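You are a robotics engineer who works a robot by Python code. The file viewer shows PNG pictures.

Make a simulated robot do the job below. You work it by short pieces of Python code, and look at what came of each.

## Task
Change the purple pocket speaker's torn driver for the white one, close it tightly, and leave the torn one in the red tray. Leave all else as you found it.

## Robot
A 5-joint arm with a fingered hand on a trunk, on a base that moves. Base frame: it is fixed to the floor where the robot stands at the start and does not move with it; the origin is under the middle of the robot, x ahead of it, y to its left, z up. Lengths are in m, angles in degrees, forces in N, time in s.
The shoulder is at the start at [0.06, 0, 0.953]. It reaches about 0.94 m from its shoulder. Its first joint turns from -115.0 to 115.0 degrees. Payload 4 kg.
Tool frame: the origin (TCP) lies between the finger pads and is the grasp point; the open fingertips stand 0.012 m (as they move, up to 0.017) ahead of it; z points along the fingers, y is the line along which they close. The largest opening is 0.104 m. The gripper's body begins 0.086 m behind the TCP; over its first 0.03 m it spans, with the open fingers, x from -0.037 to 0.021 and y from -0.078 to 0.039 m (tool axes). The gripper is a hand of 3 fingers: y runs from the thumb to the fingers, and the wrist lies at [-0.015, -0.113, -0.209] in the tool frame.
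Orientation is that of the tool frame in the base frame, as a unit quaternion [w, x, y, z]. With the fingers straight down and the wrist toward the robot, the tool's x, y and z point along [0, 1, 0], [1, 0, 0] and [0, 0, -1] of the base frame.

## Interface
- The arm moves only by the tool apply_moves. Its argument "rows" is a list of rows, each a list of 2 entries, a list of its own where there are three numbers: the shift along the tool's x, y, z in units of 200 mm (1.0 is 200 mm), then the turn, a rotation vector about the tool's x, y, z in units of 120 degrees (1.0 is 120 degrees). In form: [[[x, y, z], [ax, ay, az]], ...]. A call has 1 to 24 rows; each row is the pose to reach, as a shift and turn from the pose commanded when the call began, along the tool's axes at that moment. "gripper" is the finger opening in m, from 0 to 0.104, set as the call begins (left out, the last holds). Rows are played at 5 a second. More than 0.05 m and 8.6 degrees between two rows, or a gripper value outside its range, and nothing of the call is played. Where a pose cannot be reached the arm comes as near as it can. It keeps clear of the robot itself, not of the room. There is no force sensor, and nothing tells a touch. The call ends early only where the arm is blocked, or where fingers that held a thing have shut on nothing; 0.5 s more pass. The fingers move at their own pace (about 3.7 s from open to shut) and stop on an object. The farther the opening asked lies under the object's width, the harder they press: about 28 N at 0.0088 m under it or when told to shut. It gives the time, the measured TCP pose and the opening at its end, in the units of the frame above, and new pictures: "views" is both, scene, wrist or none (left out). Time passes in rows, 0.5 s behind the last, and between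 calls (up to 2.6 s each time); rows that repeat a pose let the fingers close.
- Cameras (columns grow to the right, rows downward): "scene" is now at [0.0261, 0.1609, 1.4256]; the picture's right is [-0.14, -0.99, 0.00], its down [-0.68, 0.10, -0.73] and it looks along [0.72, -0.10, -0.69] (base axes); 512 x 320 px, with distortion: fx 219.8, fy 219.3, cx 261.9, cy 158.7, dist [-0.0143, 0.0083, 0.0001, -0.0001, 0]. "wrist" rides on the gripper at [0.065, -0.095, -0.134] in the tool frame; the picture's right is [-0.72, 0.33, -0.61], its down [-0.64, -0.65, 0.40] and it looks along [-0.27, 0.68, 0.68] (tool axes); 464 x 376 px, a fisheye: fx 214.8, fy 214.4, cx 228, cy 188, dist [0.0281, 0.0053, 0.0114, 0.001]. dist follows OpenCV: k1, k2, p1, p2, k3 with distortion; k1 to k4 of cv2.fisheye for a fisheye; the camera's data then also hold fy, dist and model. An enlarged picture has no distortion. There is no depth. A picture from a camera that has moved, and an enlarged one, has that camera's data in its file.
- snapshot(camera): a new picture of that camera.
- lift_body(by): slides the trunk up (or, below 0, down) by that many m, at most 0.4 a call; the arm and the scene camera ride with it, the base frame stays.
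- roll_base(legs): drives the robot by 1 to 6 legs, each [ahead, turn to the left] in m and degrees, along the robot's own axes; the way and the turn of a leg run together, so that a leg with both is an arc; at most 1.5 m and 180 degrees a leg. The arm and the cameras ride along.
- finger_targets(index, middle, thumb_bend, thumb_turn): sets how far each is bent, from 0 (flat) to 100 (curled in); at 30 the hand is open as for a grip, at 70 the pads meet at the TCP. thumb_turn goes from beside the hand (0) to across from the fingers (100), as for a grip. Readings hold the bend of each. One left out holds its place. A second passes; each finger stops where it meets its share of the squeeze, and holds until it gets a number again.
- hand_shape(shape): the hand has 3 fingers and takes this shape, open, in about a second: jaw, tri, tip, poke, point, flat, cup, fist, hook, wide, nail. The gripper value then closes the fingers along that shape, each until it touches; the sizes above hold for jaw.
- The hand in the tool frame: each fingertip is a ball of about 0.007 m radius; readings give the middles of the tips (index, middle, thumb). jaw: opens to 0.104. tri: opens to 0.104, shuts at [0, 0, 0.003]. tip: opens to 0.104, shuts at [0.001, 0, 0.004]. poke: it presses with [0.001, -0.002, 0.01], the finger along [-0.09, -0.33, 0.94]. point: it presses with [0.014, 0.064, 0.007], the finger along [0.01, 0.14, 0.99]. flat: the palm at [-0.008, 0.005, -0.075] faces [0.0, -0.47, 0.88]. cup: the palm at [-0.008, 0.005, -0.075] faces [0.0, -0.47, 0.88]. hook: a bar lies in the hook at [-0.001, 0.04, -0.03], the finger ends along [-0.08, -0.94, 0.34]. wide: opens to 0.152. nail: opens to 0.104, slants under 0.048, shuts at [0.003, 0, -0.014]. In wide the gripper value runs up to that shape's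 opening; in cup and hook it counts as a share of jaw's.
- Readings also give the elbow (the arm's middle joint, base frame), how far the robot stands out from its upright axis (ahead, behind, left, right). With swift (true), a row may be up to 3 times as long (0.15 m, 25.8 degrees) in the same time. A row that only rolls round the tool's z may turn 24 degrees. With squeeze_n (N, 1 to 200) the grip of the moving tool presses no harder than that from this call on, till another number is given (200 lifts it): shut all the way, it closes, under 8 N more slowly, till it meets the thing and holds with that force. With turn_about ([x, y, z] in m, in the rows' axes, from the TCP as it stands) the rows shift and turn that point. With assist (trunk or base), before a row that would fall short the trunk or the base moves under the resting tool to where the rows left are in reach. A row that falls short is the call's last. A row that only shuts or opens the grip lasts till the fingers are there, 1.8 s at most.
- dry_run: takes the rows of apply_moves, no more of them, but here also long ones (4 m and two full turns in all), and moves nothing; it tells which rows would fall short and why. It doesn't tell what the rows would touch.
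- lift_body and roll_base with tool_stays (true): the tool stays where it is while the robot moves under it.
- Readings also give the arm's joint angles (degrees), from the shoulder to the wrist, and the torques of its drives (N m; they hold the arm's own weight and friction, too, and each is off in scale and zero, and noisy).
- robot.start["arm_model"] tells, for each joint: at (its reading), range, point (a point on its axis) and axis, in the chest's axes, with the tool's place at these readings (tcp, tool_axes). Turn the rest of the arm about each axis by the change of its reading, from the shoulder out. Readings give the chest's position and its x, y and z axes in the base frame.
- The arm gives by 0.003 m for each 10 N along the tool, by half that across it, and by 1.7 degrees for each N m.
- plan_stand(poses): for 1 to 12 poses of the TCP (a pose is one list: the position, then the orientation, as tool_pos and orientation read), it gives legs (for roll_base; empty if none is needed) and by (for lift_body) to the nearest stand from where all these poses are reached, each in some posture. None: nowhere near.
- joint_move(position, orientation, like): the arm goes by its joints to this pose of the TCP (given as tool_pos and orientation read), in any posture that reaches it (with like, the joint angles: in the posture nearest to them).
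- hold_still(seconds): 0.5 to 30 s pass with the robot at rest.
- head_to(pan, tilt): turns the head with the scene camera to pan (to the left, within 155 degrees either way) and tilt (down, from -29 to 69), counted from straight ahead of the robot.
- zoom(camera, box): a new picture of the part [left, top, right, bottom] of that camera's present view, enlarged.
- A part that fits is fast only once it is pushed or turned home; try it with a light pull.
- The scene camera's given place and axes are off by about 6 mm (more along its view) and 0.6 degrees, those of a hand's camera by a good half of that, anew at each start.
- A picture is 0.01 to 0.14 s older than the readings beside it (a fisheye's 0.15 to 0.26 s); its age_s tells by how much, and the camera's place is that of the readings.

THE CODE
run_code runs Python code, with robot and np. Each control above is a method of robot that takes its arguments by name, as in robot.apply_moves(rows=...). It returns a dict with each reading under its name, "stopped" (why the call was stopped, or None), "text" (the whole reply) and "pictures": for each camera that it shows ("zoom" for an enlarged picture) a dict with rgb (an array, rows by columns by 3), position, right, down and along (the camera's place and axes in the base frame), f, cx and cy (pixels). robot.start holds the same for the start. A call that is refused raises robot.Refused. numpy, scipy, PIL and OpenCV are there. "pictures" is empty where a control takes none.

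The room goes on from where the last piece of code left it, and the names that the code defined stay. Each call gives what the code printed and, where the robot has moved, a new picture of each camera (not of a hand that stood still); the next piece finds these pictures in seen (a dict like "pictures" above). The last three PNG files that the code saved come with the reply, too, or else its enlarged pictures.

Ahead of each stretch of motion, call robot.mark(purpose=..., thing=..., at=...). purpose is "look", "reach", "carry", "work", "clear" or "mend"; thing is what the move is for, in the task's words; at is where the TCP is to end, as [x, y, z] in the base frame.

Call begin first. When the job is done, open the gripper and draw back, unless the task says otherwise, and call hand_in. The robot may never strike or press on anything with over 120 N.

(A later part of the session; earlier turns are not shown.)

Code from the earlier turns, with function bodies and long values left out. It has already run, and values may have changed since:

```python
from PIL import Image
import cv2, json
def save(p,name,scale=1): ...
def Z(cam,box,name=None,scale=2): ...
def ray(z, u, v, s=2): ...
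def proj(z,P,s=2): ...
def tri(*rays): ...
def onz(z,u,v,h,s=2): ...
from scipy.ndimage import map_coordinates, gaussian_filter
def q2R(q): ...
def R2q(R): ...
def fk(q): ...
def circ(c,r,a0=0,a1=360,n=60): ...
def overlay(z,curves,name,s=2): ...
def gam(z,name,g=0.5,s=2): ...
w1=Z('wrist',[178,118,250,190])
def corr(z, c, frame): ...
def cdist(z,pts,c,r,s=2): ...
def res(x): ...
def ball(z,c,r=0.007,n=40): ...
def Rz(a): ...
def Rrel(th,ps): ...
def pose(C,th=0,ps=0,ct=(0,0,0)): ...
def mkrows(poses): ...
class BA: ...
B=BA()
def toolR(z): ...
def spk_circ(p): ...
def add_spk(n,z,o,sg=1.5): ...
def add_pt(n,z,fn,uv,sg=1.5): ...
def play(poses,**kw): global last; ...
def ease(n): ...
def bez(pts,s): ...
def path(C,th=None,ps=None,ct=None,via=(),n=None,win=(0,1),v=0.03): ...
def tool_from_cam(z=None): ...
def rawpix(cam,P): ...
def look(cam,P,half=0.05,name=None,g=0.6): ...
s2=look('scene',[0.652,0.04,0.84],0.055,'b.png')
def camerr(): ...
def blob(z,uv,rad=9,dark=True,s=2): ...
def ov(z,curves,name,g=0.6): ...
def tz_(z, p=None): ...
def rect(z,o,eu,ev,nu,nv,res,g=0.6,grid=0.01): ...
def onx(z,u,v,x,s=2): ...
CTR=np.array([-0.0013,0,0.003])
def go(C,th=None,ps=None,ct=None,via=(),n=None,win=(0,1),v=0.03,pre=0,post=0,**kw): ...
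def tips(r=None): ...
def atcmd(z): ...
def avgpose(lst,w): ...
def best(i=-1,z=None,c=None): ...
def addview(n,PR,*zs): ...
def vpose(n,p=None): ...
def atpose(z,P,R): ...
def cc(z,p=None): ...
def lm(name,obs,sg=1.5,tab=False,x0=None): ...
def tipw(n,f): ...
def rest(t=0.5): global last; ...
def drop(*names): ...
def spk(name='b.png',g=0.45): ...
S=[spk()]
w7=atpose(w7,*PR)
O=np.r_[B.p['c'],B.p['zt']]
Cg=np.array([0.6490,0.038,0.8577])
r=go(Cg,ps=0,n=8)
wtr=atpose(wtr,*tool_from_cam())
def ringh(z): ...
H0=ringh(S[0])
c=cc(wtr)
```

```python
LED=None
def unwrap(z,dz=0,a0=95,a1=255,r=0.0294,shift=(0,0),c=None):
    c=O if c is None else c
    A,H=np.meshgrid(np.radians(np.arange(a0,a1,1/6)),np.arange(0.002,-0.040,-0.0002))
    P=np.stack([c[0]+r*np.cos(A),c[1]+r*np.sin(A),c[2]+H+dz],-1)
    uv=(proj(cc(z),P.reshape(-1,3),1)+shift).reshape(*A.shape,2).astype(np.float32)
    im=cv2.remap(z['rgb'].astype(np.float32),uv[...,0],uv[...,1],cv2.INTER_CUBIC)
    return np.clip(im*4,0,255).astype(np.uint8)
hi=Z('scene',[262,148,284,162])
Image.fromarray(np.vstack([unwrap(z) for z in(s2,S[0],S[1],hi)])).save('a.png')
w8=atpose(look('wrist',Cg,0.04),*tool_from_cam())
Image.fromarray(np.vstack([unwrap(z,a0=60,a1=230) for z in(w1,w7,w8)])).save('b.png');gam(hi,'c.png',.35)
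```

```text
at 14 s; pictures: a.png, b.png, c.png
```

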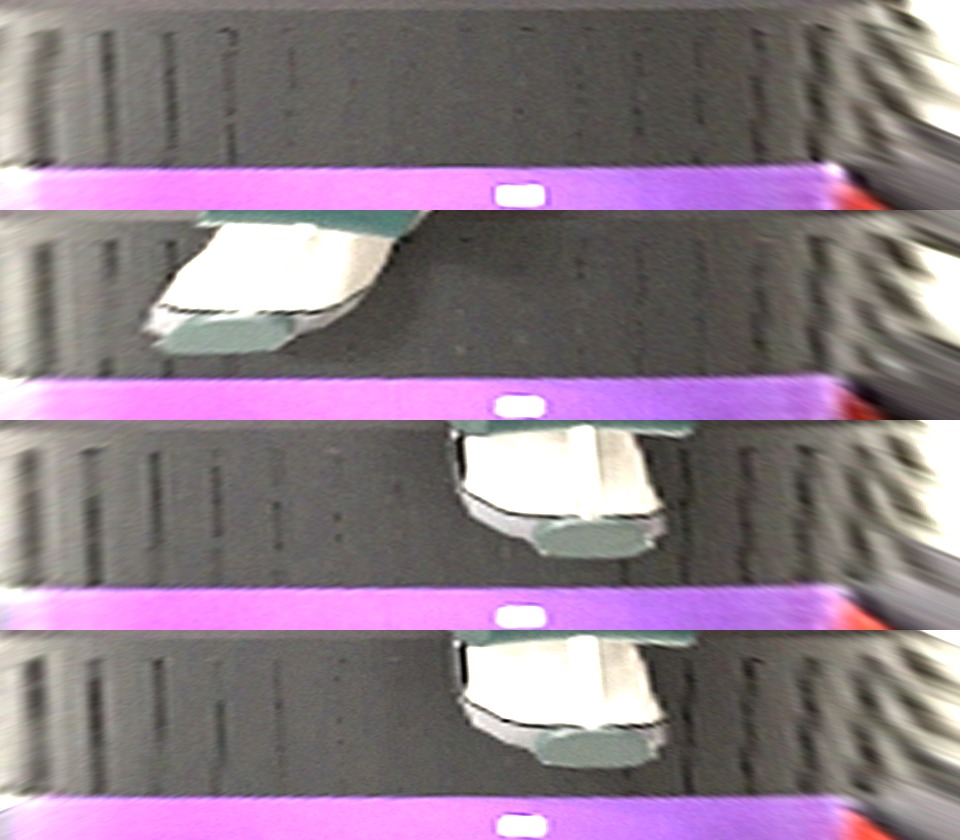

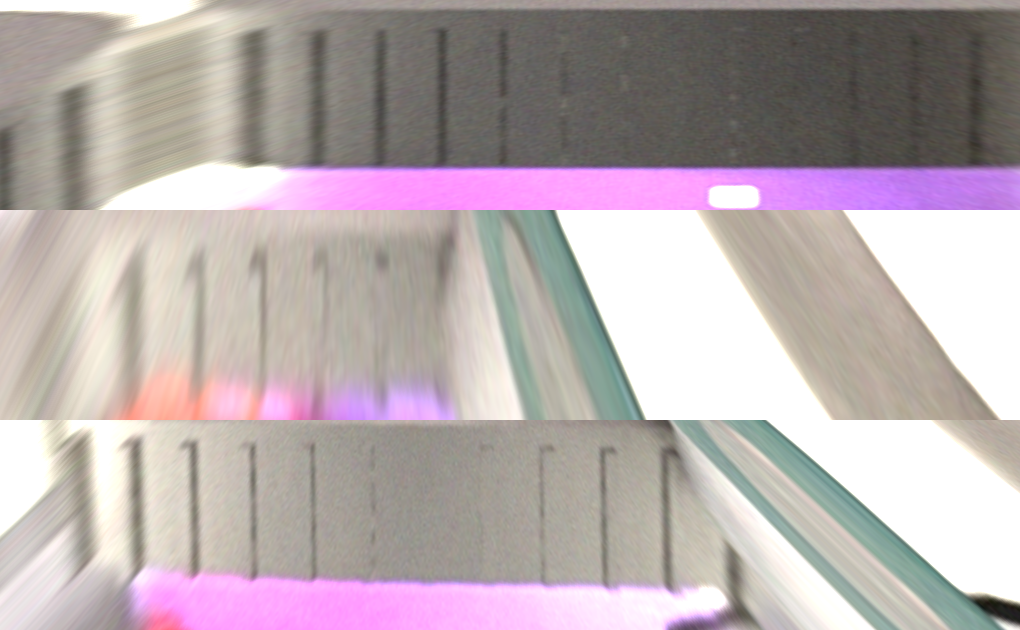

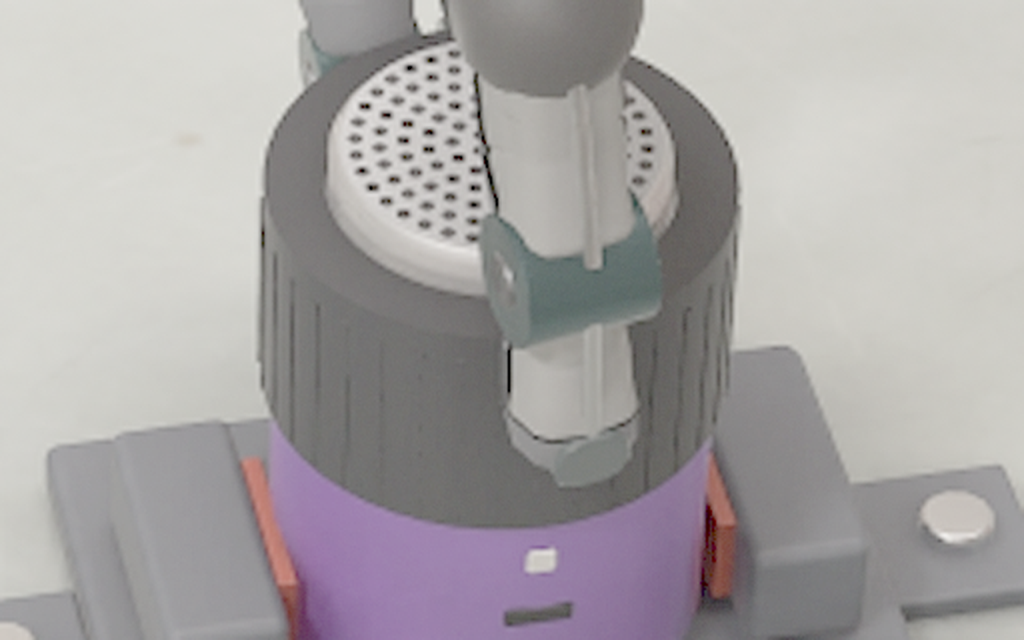

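```python
def ribs(z,dz=0):
    u=unwrap(z,dz).astype(float).mean(2)[50:150].mean(0); d=u-gaussian_filter(u,10); a=95+np.arange(len(u))/6; out=[]
    for lo,hi_ in((108,138),(208,238)):
        m=(a>=lo)&(a<hi_); 
        if u[m].max()>150: out.append(None);continue
        w=np.clip(-d[m],0,None)**2; out.append(round(float(np.degrees(np.angle(w@np.exp(1j*np.radians(a[m]*36))))/36%10),1))
    return out
def chk():
    S.append(spk());h=ringh(S[-1])[0]-H0[0];print('rise',h.round(2),'ribs',ribs(S[-1],h.mean()/1000),'tq',last['joint torques'])
print(ribs(s2),ribs(S[0]),ribs(S[1]))
robot.mark(purpose='work',thing="unscrew the speaker's ring",at=pose(Cg,19,35,CTR)[0].tolist())
r=go(Cg,ps=35,n=8,squeeze_n=15)
camerr();chk();look('wrist',Cg,0.055,'a.png');
```

```text
[3.3, 1.3] [None, 1.4] [0.7, 8.8]
t 15.7 stop None pos [0.6495, 0.0419, 0.8606] err mm [1.2 1.8 0.5] deg [ 0.37 -0.63 -0.18] gap 0.0534 bend [49.0, 51.0, 50.0, 100.0]
cam-cmd mm [-0.01  1.57  0.72] deg [ 0.19 -0.64 -0.21]
rise [0.23 0.24 0.17 0.19 0.21] ribs [3.5, None] tq [-5.88, -12.97, 0.15, -7.17, -0.14, 0.58, 0.23]
at 16 s; pictures: scene, wrist, b.png, a.png
```

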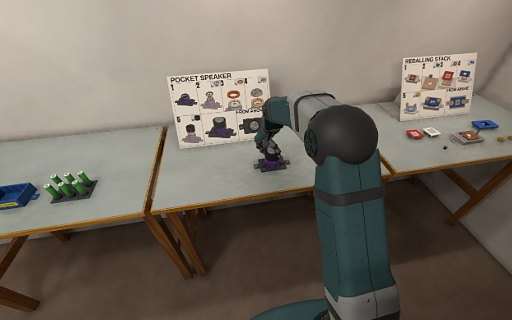

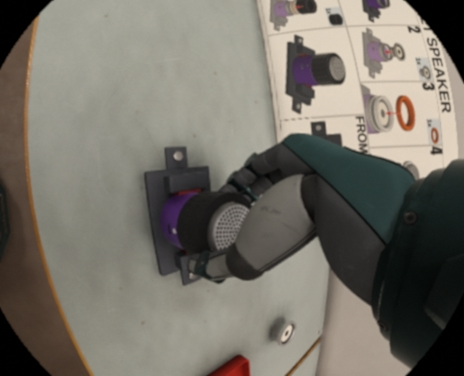

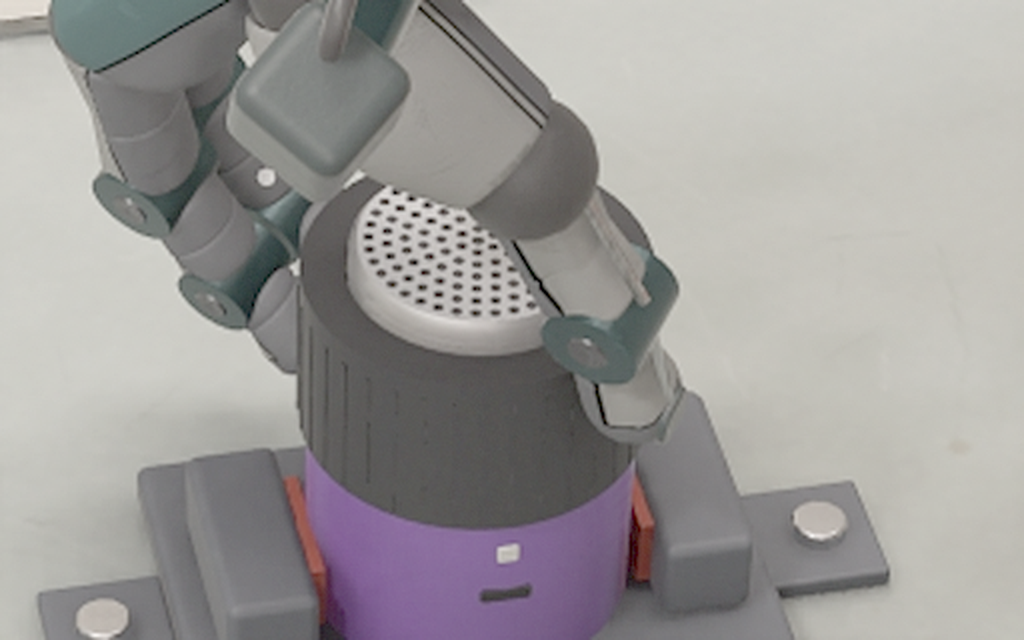

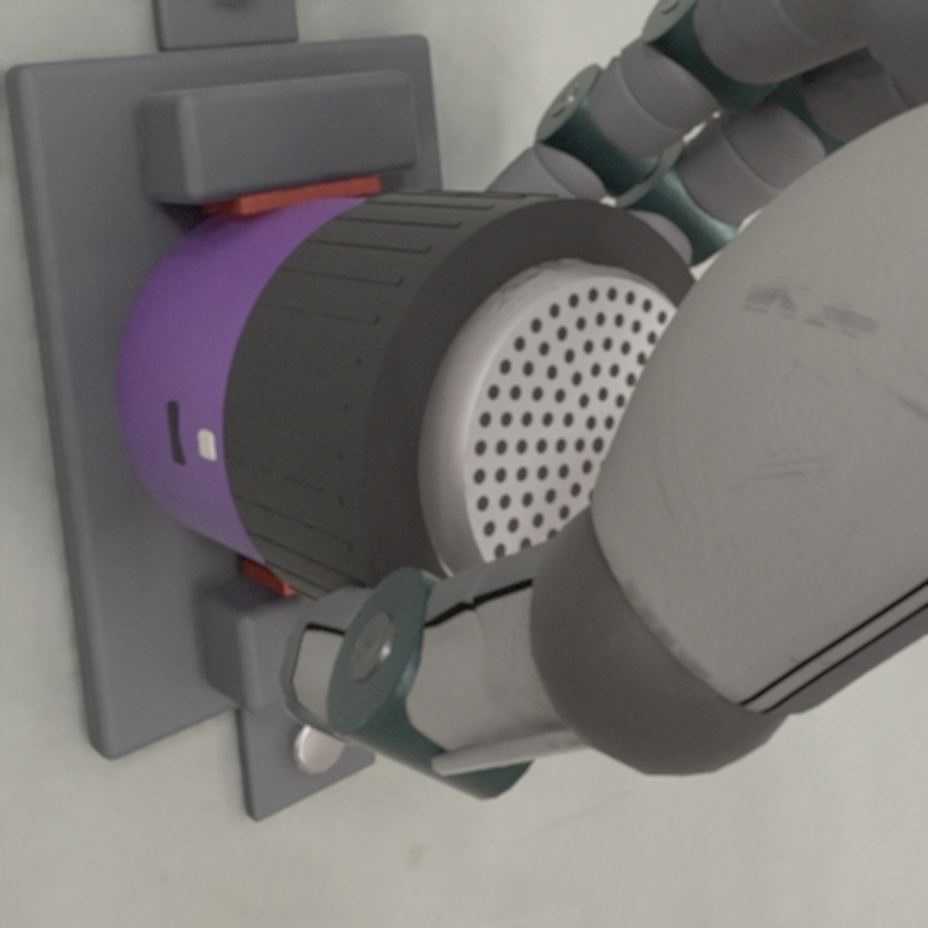

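```python
CTR=np.array([-0.0013,-0.0005,0.004]); Cg=np.array([0.6493,0.0383,0.8575]); TH=20
def windback(ps):
    robot.mark(purpose='reach',thing="the speaker's ring, for the next turn",at=pose(Cg,TH,ps,CTR)[0].tolist())
    go(Cg,TH,ps,CTR,pre=1,gripper=0.074)
def stroke(ps,sq=8,pre=1,what="unscrew the speaker's ring",dz=0):
    robot.mark(purpose='work',thing=what,at=pose(Cg+[0,0,dz],TH,ps,CTR)[0].tolist())
    kw=dict(gripper=0.0,squeeze_n=sq) if pre else {}
    go(Cg+[0,0,dz],TH,ps,CTR,pre=pre,**kw);camerr();chk()
windback(-35);chk()
stroke(0)
look('wrist',Cg,0.055,'a.png');
```

```text
t 20.0 stop None pos [0.651, 0.0378, 0.8608] err mm [ 0.   0.4 -0.5] deg [ 0.08 -0.01 -0.39] gap 0.0743 bend [42.0, 41.0, 41.0, 99.0]
rise [0.11 0.16 0.21 0.19 0.21] ribs [None, 2.0] tq [0.26, -13.83, 0.3, -10.08, -0.09, -0.64, -0.07]
t 23.0 stop None pos [0.6509, 0.0394, 0.8607] err mm [-0.2 -0.3 -0.4] deg [-0.01 -0.37 -0.16] gap 0.0559 bend [49.0, 49.0, 48.0, 100.0]
cam-cmd mm [ 0.57 -0.27  0.06] deg [-0.05 -0.26 -0.15]
rise [0.35 0.36 0.42 0.44 0.33] ribs [9.8, 7.7] tq [-0.95, -14.42, 0.14, -8.89, -0.14, 0.69, -0.04]
at 23 s; pictures: scene, wrist, b.png, a.png
```

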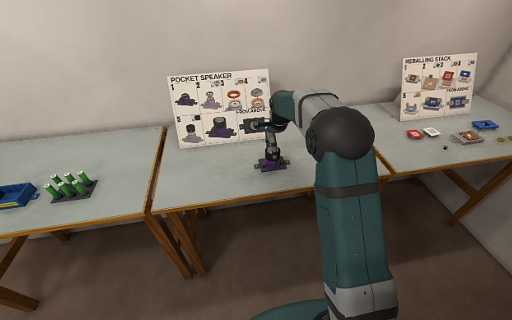

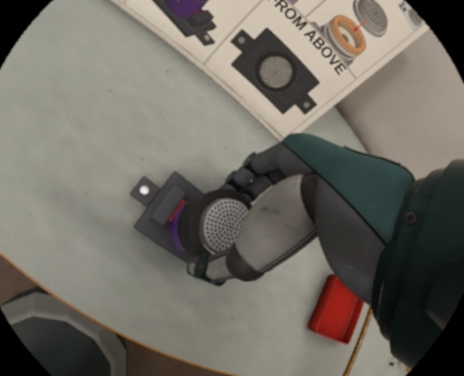

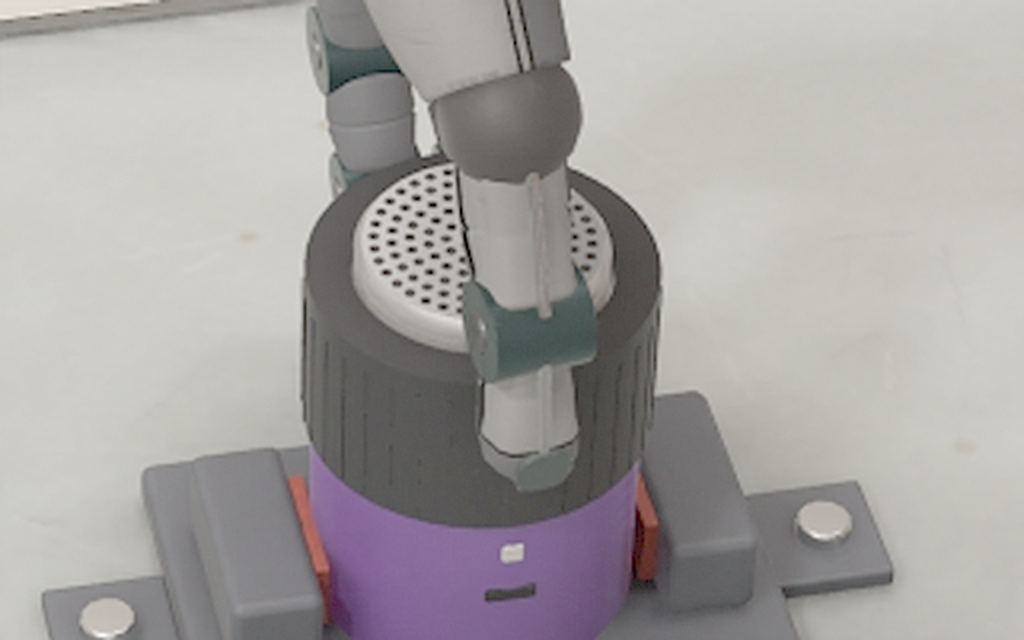

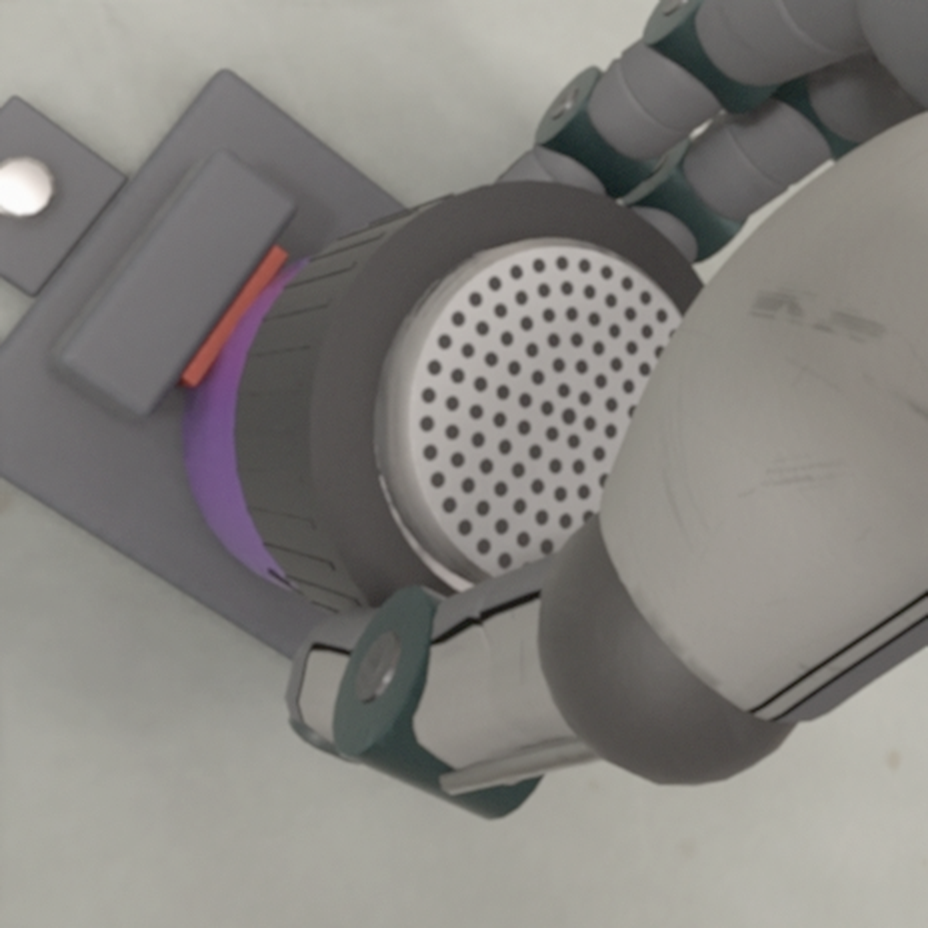

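```python
stroke(35,pre=0)
look('wrist',Cg,0.055,'a.png');
```

```text
t 25.0 stop None pos [0.6498, 0.0421, 0.8601] err mm [ 0.7  1.  -0.5] deg [ 0.05 -0.61  0.24] gap 0.0576 bend [49.0, 50.0, 47.0, 100.0]
cam-cmd mm [0.43 1.13 0.33] deg [ 0.05 -0.58  0.17]
rise [0.55 0.4  0.53 0.53 0.55] ribs [4.0, None] tq [-2.65, -12.46, 0.43, -6.2, -0.09, 0.87, 0.13]
at 25 s; pictures: scene, wrist, b.png, a.png
```

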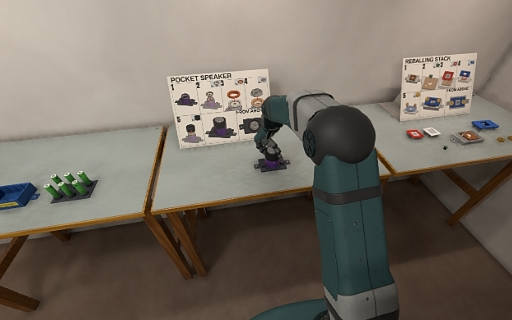

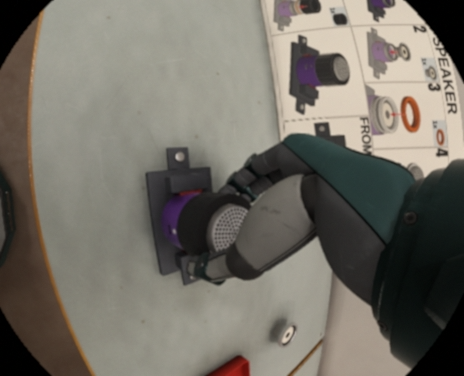

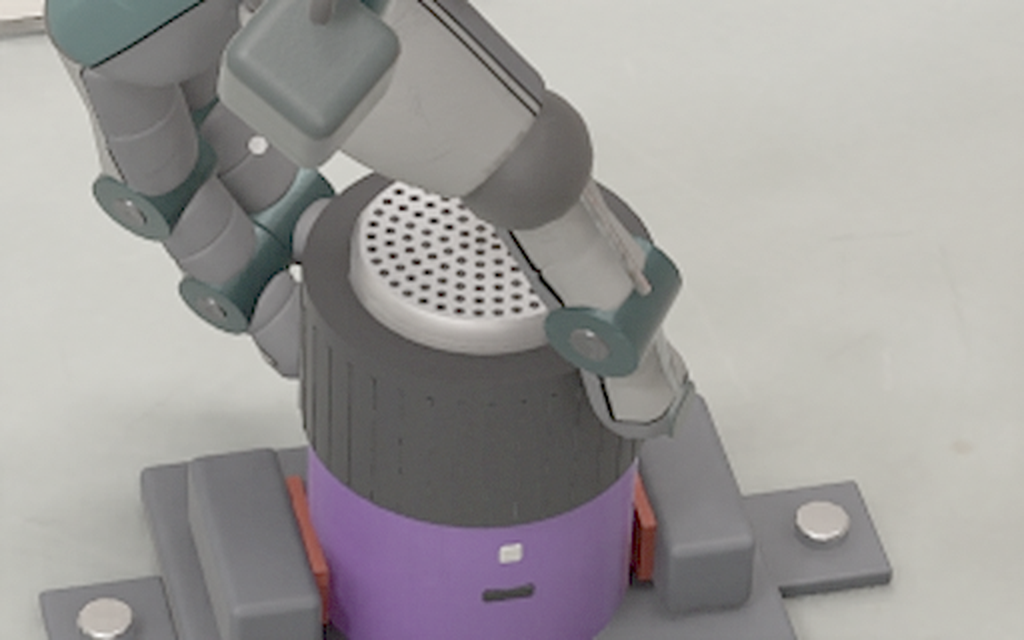

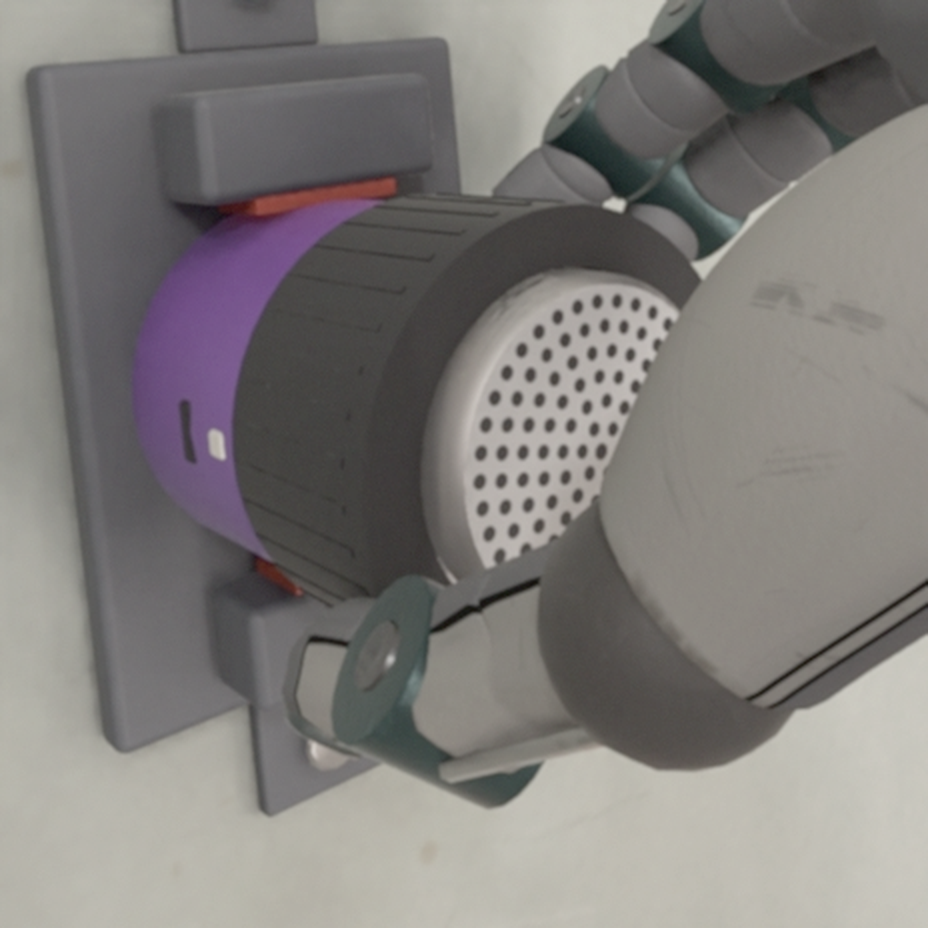

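```python
def rise(): h=ringh(S[-1])[0]-H0[0]; return np.median(h),np.ptp(h)
def unscrew_once():
    global Cg
    h0=rise()[0];Cg=np.array([0.6493,0.0383,0.8575+h0/1000])
    windback(-35);stroke(0,dz=0.0005);h1,sp=rise()
    if not(0.05<h1-h0<0.3 and sp<0.3): print('CHANGE');return False
    stroke(35,pre=0,dz=0.001);h2,sp=rise()
    if not(0.2<h2-h0<0.45 and sp<0.3): print('CHANGE');return False
    return True
unscrew_once()
look('wrist',Cg,0.055,'a.png');
```

```text
t 29.2 stop None pos [0.6525, 0.0365, 0.8605] err mm [ 1.5 -0.9 -1.3] deg [0.02 0.08 0.16] gap 0.0758 bend [42.0, 41.0, 40.0, 99.0]
t 32.2 stop None pos [0.6511, 0.0379, 0.8618] err mm [ 0.  -1.8 -0.3] deg [-0.05 -0.46  0.1 ] gap 0.0556 bend [49.0, 49.0, 48.0, 100.0]
cam-cmd mm [ 0.46 -0.19 -0.67] deg [-0.03 -0.41  0.01]
rise [0.59 0.55 0.66 0.62 0.66] ribs [9.5, 7.4] tq [-2.0, -15.81, 0.52, -9.34, -0.13, -0.06, 0.07]
t 34.2 stop None pos [0.6499, 0.0423, 0.8616] err mm [ 0.8  1.2 -0.6] deg [ 0.07 -0.51  0.17] gap 0.0556 bend [49.0, 50.0, 48.0, 100.0]
cam-cmd mm [1.38 1.3  0.45] deg [ 0.04 -0.6   0.16]
rise [0.8  0.66 0.71 0.8  0.82] ribs [4.3, None] tq [-3.91, -14.67, 0.31, -8.91, -0.13, 0.05, 0.18]
at 34 s; pictures: scene, wrist, b.png, a.png
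```

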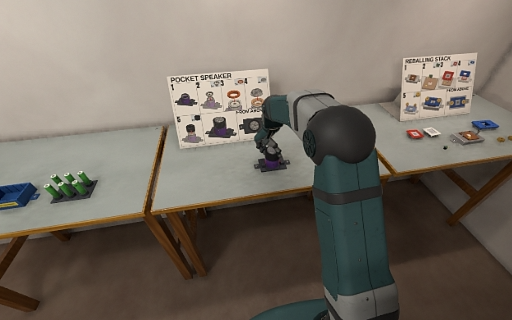

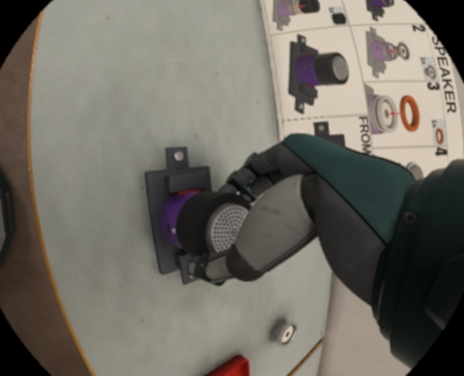

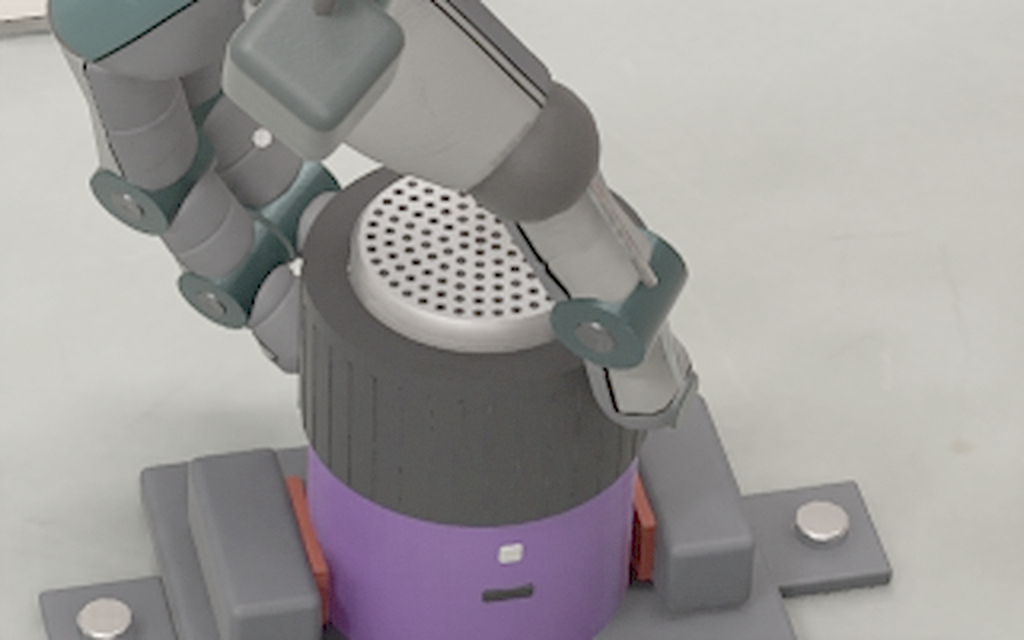

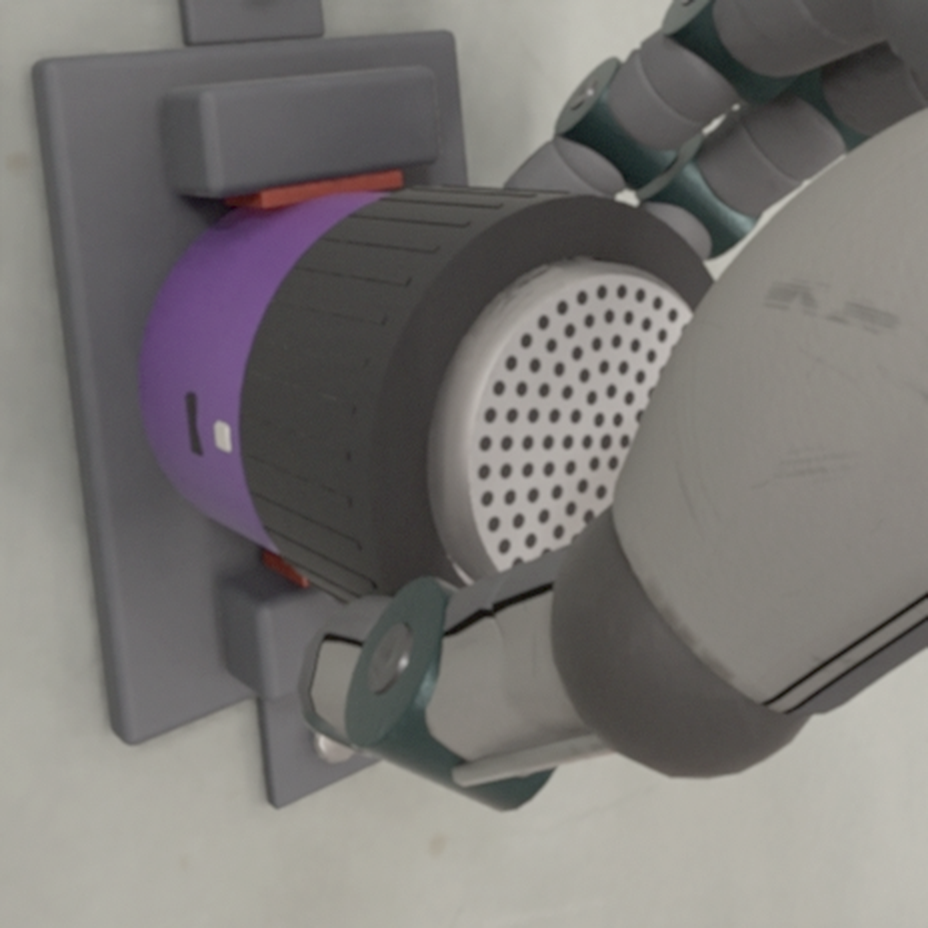

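```python
for i in range(2):
    if not unscrew_once(): break
look('wrist',Cg,0.055,'a.png');
```

```text
t 38.5 stop None pos [0.6502, 0.0374, 0.862] err mm [-0.8  0.  -0.1] deg [-0.13  0.13  0.18] gap 0.0725 bend [41.0, 42.0, 42.0, 99.0]
t 41.4 stop None pos [0.6502, 0.0382, 0.8628] err mm [-0.9 -1.5  0.4] deg [ 0.09 -0.62 -0.09] gap 0.0567 bend [48.0, 49.0, 48.0, 100.0]
cam-cmd mm [-0.02 -0.7  -0.31] deg [-0.   -0.61 -0.1 ]
rise [0.92 0.9  1.   0.88 0.98] ribs [9.5, 7.3] tq [-2.64, -14.9, 0.66, -9.52, -0.09, -0.01, 0.07]
t 43.5 stop None pos [0.6493, 0.0422, 0.8615] err mm [ 0.2  1.1 -0.9] deg [ 0.14 -0.4   0.19] gap 0.0582 bend [48.0, 49.0, 47.0, 99.0]
cam-cmd mm [0.51 1.56 0.25] deg [ 0.03 -0.3   0.22]
rise [1.14 1.08 1.13 1.08 1.11] ribs [4.4, None] tq [-2.96, -13.53, 0.23, -8.1, -0.1, 0.06, 0.11]
t 47.7 stop None pos [0.6513, 0.0379, 0.8621] err mm [ 0.3  0.5 -0.3] deg [-0.03 -0.07  0.13] gap 0.0763 bend [41.0, 42.0, 40.0, 99.0]
t 50.9 stop None pos [0.6525, 0.0414, 0.8606] err mm [ 1.4  1.7 -2.1] deg [ 0.03 -0.38  0.08] gap 0.0565 bend [49.0, 49.0, 47.0, 100.0]
cam-cmd mm [ 0.44  1.24 -1.93] deg [-0.01 -0.44  0.1 ]
rise [1.23 1.19 1.24 1.23 1.15] ribs [0.7, 8.7] tq [-0.26, -14.6, 0.33, -9.08, -0.11, 0.49, -0.02]
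t 53.0 stop None pos [0.6493, 0.0424, 0.863] err mm [0.2 1.3 0.3] deg [ 0.01 -0.36  0.14] gap 0.0579 bend [49.0, 50.0, 46.0, 100.0]
cam-cmd mm [ 0.64  0.5  -0.56] deg [-0.02 -0.39  0.08]
rise [1.4  1.31 1.37 1.34 1.26] ribs [6.9, None] tq [-2.05, -14.19, 0.24, -8.29, -0.12, 0.41, 0.05]
at 53 s; pictures: scene, wrist, b.png, a.png
```

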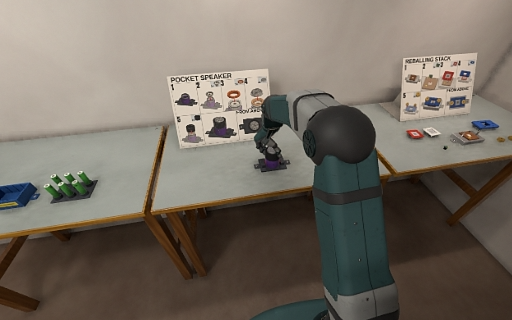

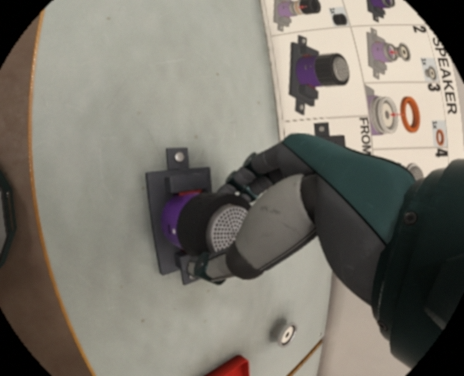

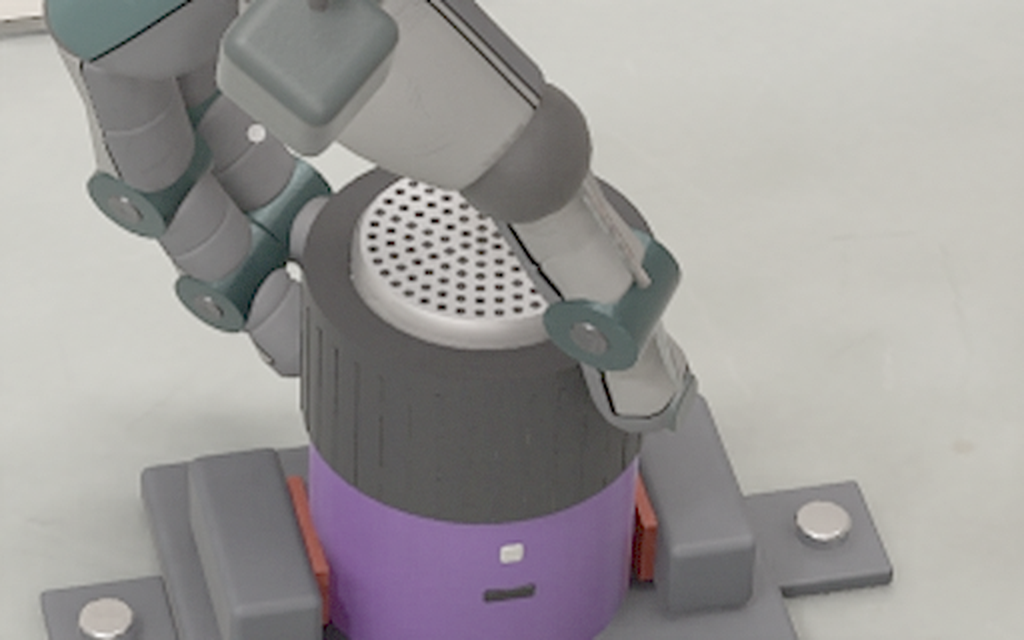

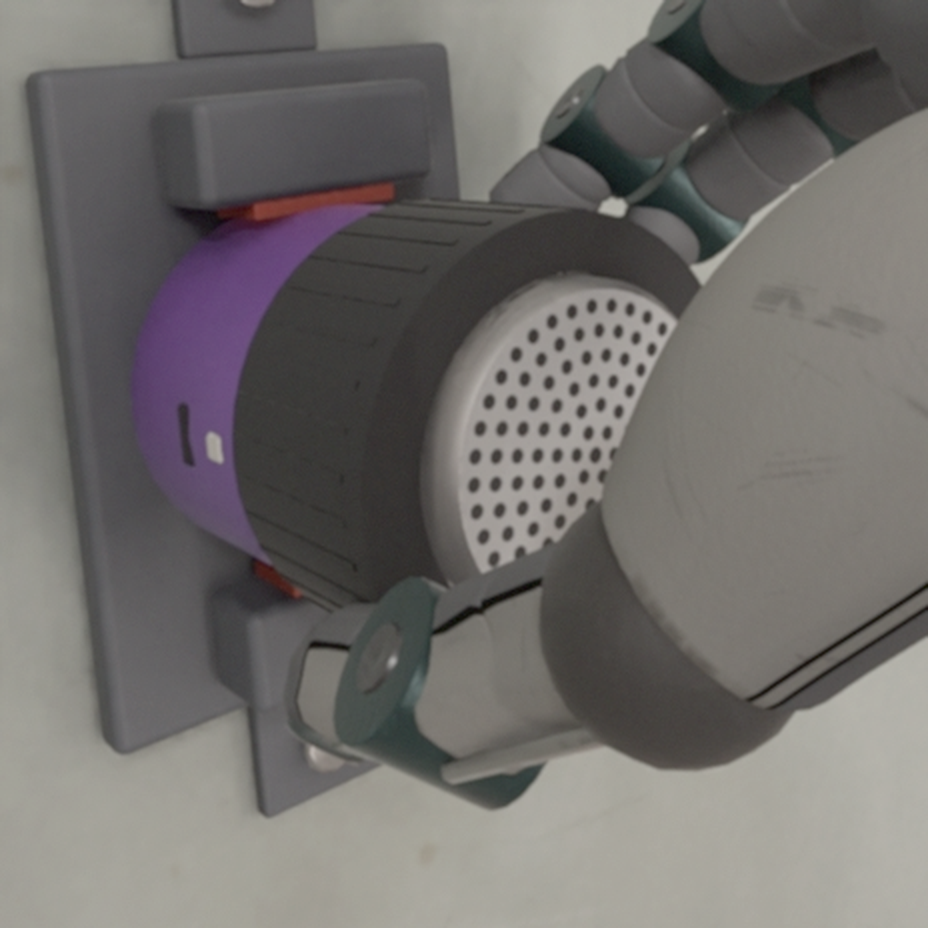

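```python
for i in range(3):
    if not unscrew_once(): break
look('wrist',Cg,0.055,'a.png');
```

```text
t 57.3 stop None pos [0.6509, 0.0399, 0.8625] err mm [-0.1  2.5 -0.1] deg [0.02 0.1  0.06] gap 0.0762 bend [41.0, 41.0, 40.0, 99.0]
t 60.3 stop None pos [0.6512, 0.0394, 0.862] err mm [ 0.1 -0.3 -0.9] deg [ 0.11 -0.46  0.07] gap 0.0558 bend [49.0, 48.0, 49.0, 100.0]
cam-cmd mm [-0.61  0.41 -0.72] deg [ 0.04 -0.56  0.02]
rise [1.61 1.41 1.69 1.47 1.59] ribs [3.1, 1.1] tq [-1.33, -15.57, 0.38, -10.65, -0.08, -0.55, 0.08]
t 62.1 stop None pos [0.6484, 0.0415, 0.8633] err mm [-0.7  0.4  0.3] deg [ 0.08 -0.56 -0.03] gap 0.056 bend [49.0, 49.0, 49.0, 100.0]
cam-cmd mm [-1.02  1.52 -1.81] deg [ 0.05 -0.41 -0.06]
rise [1.63 1.31 1.33 1.42 1.67] ribs [7.2, None] tq [-2.42, -14.35, 0.35, -8.91, -0.09, 0.1, 0.08]
CHANGE
at 62 s; pictures: scene, wrist, b.png, a.png
```

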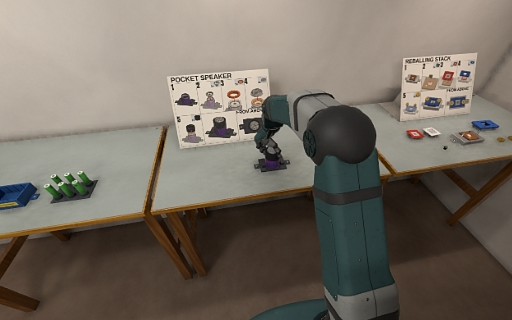

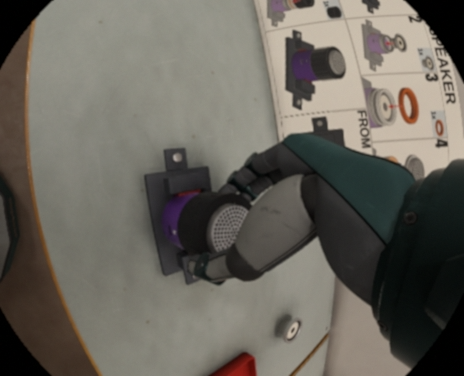

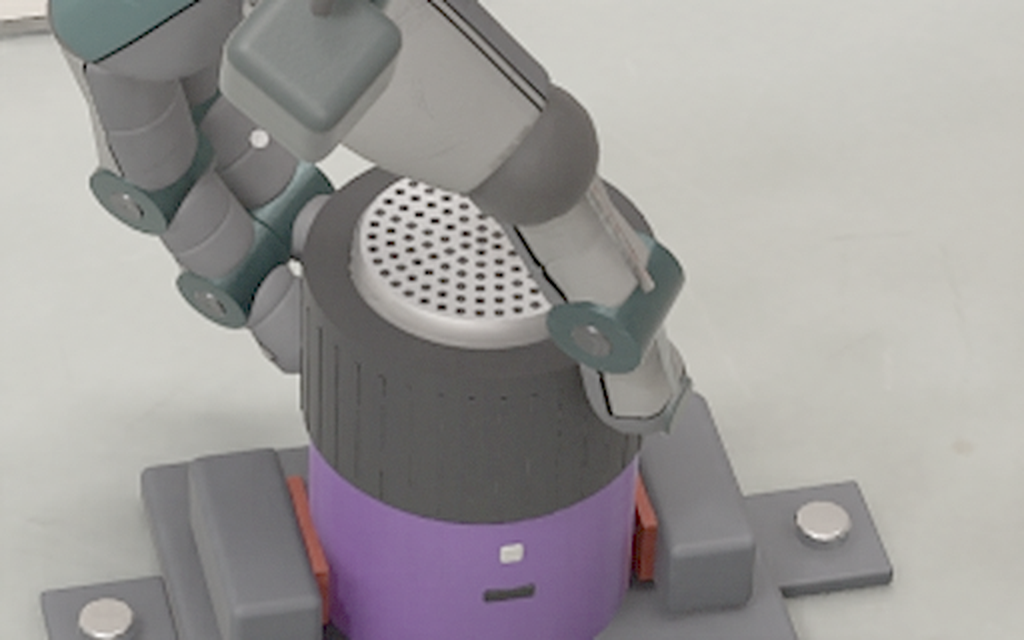

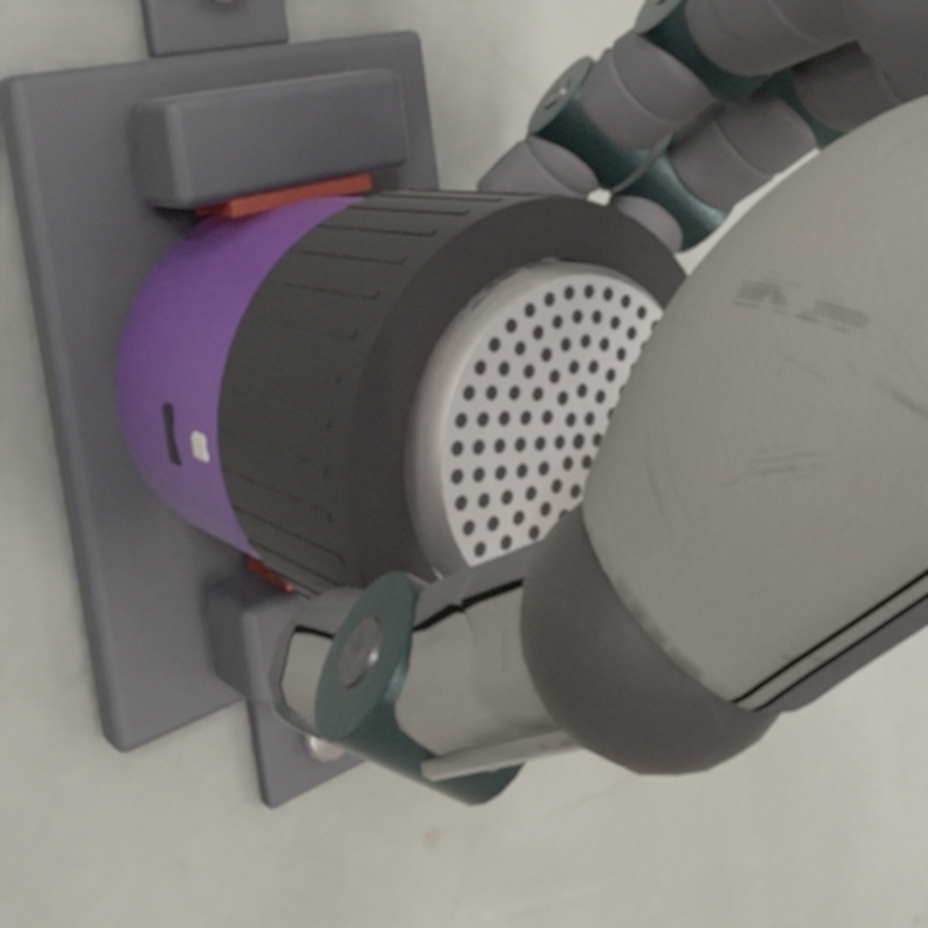

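```python
DU=np.arange(-85,56,2)
def rimline(z):
    led=blob(z,(514,552),17,False);sh=(led+.5)/2-.5
    im=z['rgb'].astype(float);g=im[...,2]+im[...,0]*.5;out=[]
    for du in DU:
        vs=np.arange(-60,-5,0.25);pr_=map_coordinates(g,[sh[1]+vs,np.full_like(vs,sh[0]+du)],order=1)
        d=np.gradient(gaussian_filter(pr_,3))
        if 'RL0' in globals(): d=d*((vs>-(RL0[len(out)]+7)*KZ)&(vs<-(RL0[len(out)]-3)*KZ))
        i=np.argmax(d);a=slice(max(0,i-8),i+9);out.append((vs[a]@d[a])/d[a].sum())
    return -np.array(out)/KZ
KZ=(proj(cc(S[0]),O-[.029,0,.032],1)-proj(cc(S[0]),O-[.029,0,.031],1))[0,1]
RLb=rimline(S[2]); RL0=RLb; RL0=rimline(S[0])
def rise(z=None):
    d=rimline(z or S[-1])-RL0; m=np.abs(d-np.median(d))<1.0; a=np.polyfit((DU[m]+15)/3.05,d[m],1); return round(float(a[1]),2),round(float(np.degrees(a[0])),2)
for z in S: print(rise(z),ribs(z),blob(z,(514,552),17,False))
```

```text
(0.0, 0.0) [None, 1.4] [516.0884 551.2594]
(0.06, 0.05) [0.7, 8.8] [509.507  551.8416]
(0.21, -0.02) [3.5, None] [506.8057 552.513 ]
(0.16, 0.16) [None, 2.0] [512.7775 551.4434]
(0.36, -0.05) [9.8, 7.7] [511.7582 551.9452]
(0.48, 0.05) [4.0, None] [509.678  552.1906]
(0.62, -0.02) [9.5, 7.4] [509.7897 552.2435]
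(0.77, 0.14) [4.3, None] [509.7363 552.3015]
(0.91, -0.03) [9.5, 7.3] [509.6478 551.9118]
(1.08, -0.04) [4.5, None] [509.8466 552.1902]
(1.23, -0.07) [0.7, 8.6] [511.8976 551.8123]
(1.37, -0.23) [6.9, None] [510.2644 552.2183]
(1.49, -0.02) [3.1, 1.1] [511.3156 551.8356]
(1.49, -0.11) [7.3, None] [510.2967 552.2799]
at 62 s; pictures: none, as the robot has not moved
```

```python
CT0=np.array([-0.0015,-0.0003,0.0035])
Cr=np.array([0.6495,0.0382,0.8760-0.011])
robot.mark(purpose='reach',thing="the speaker's loose ring",at=pose(Cr,0,0,CT0)[0].tolist())
go(Cr,0,0,CT0,pre=1,gripper=0.076);rest();camerr()
w9=look('wrist',Cg,0.065); wc9=look('wrist',B.p['cardc'],0.06); s9=spk()
addview('9',best(-1,w9),w9,wc9)
Ou=O+[0,0,.0015]
for z,n in((w9,'a.png'),(wc9,'c.png'),(s9,'b.png')): ov(z,[circ(Ou,.0293),circ(Ou-[0,0,.0316],.0293)]+[ball(z,t) for t in tips()]+[circ(B.p['cardc'],.002),circ(B.p['bolt'],.002)],n)
print(rise(s9),tips()-Ou,last['joint torques'])
```

```text
t 65.2 stop None pos [0.6494, 0.0393, 0.8702] err mm [-0.3 -0.4  1.7] deg [ 0.   -0.16  0.04] gap 0.0757 bend [41.0, 41.0, 41.0, 99.0]
t 65.7 pos [0.6494, 0.0394, 0.8701] err mm [-0.3 -0.3  1.6] deg [-0.08 -0.08  0.04] gap 0.0757 bend [41.0, 41.0, 41.0, 99.0]
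cam-cmd mm [0.16 0.25 0.  ] deg [-0.06 -0.15  0.11]
(2.31, -1.77) [[ 0.0449  0.0097 -0.0109]
 [ 0.0449 -0.0073 -0.0116]
 [-0.047  -0.0016 -0.0104]] [0.27, -12.83, 0.29, -9.87, -0.09, -1.03, 0.02]
at 66 s; pictures: scene, wrist, a.png, c.png, b.png
```

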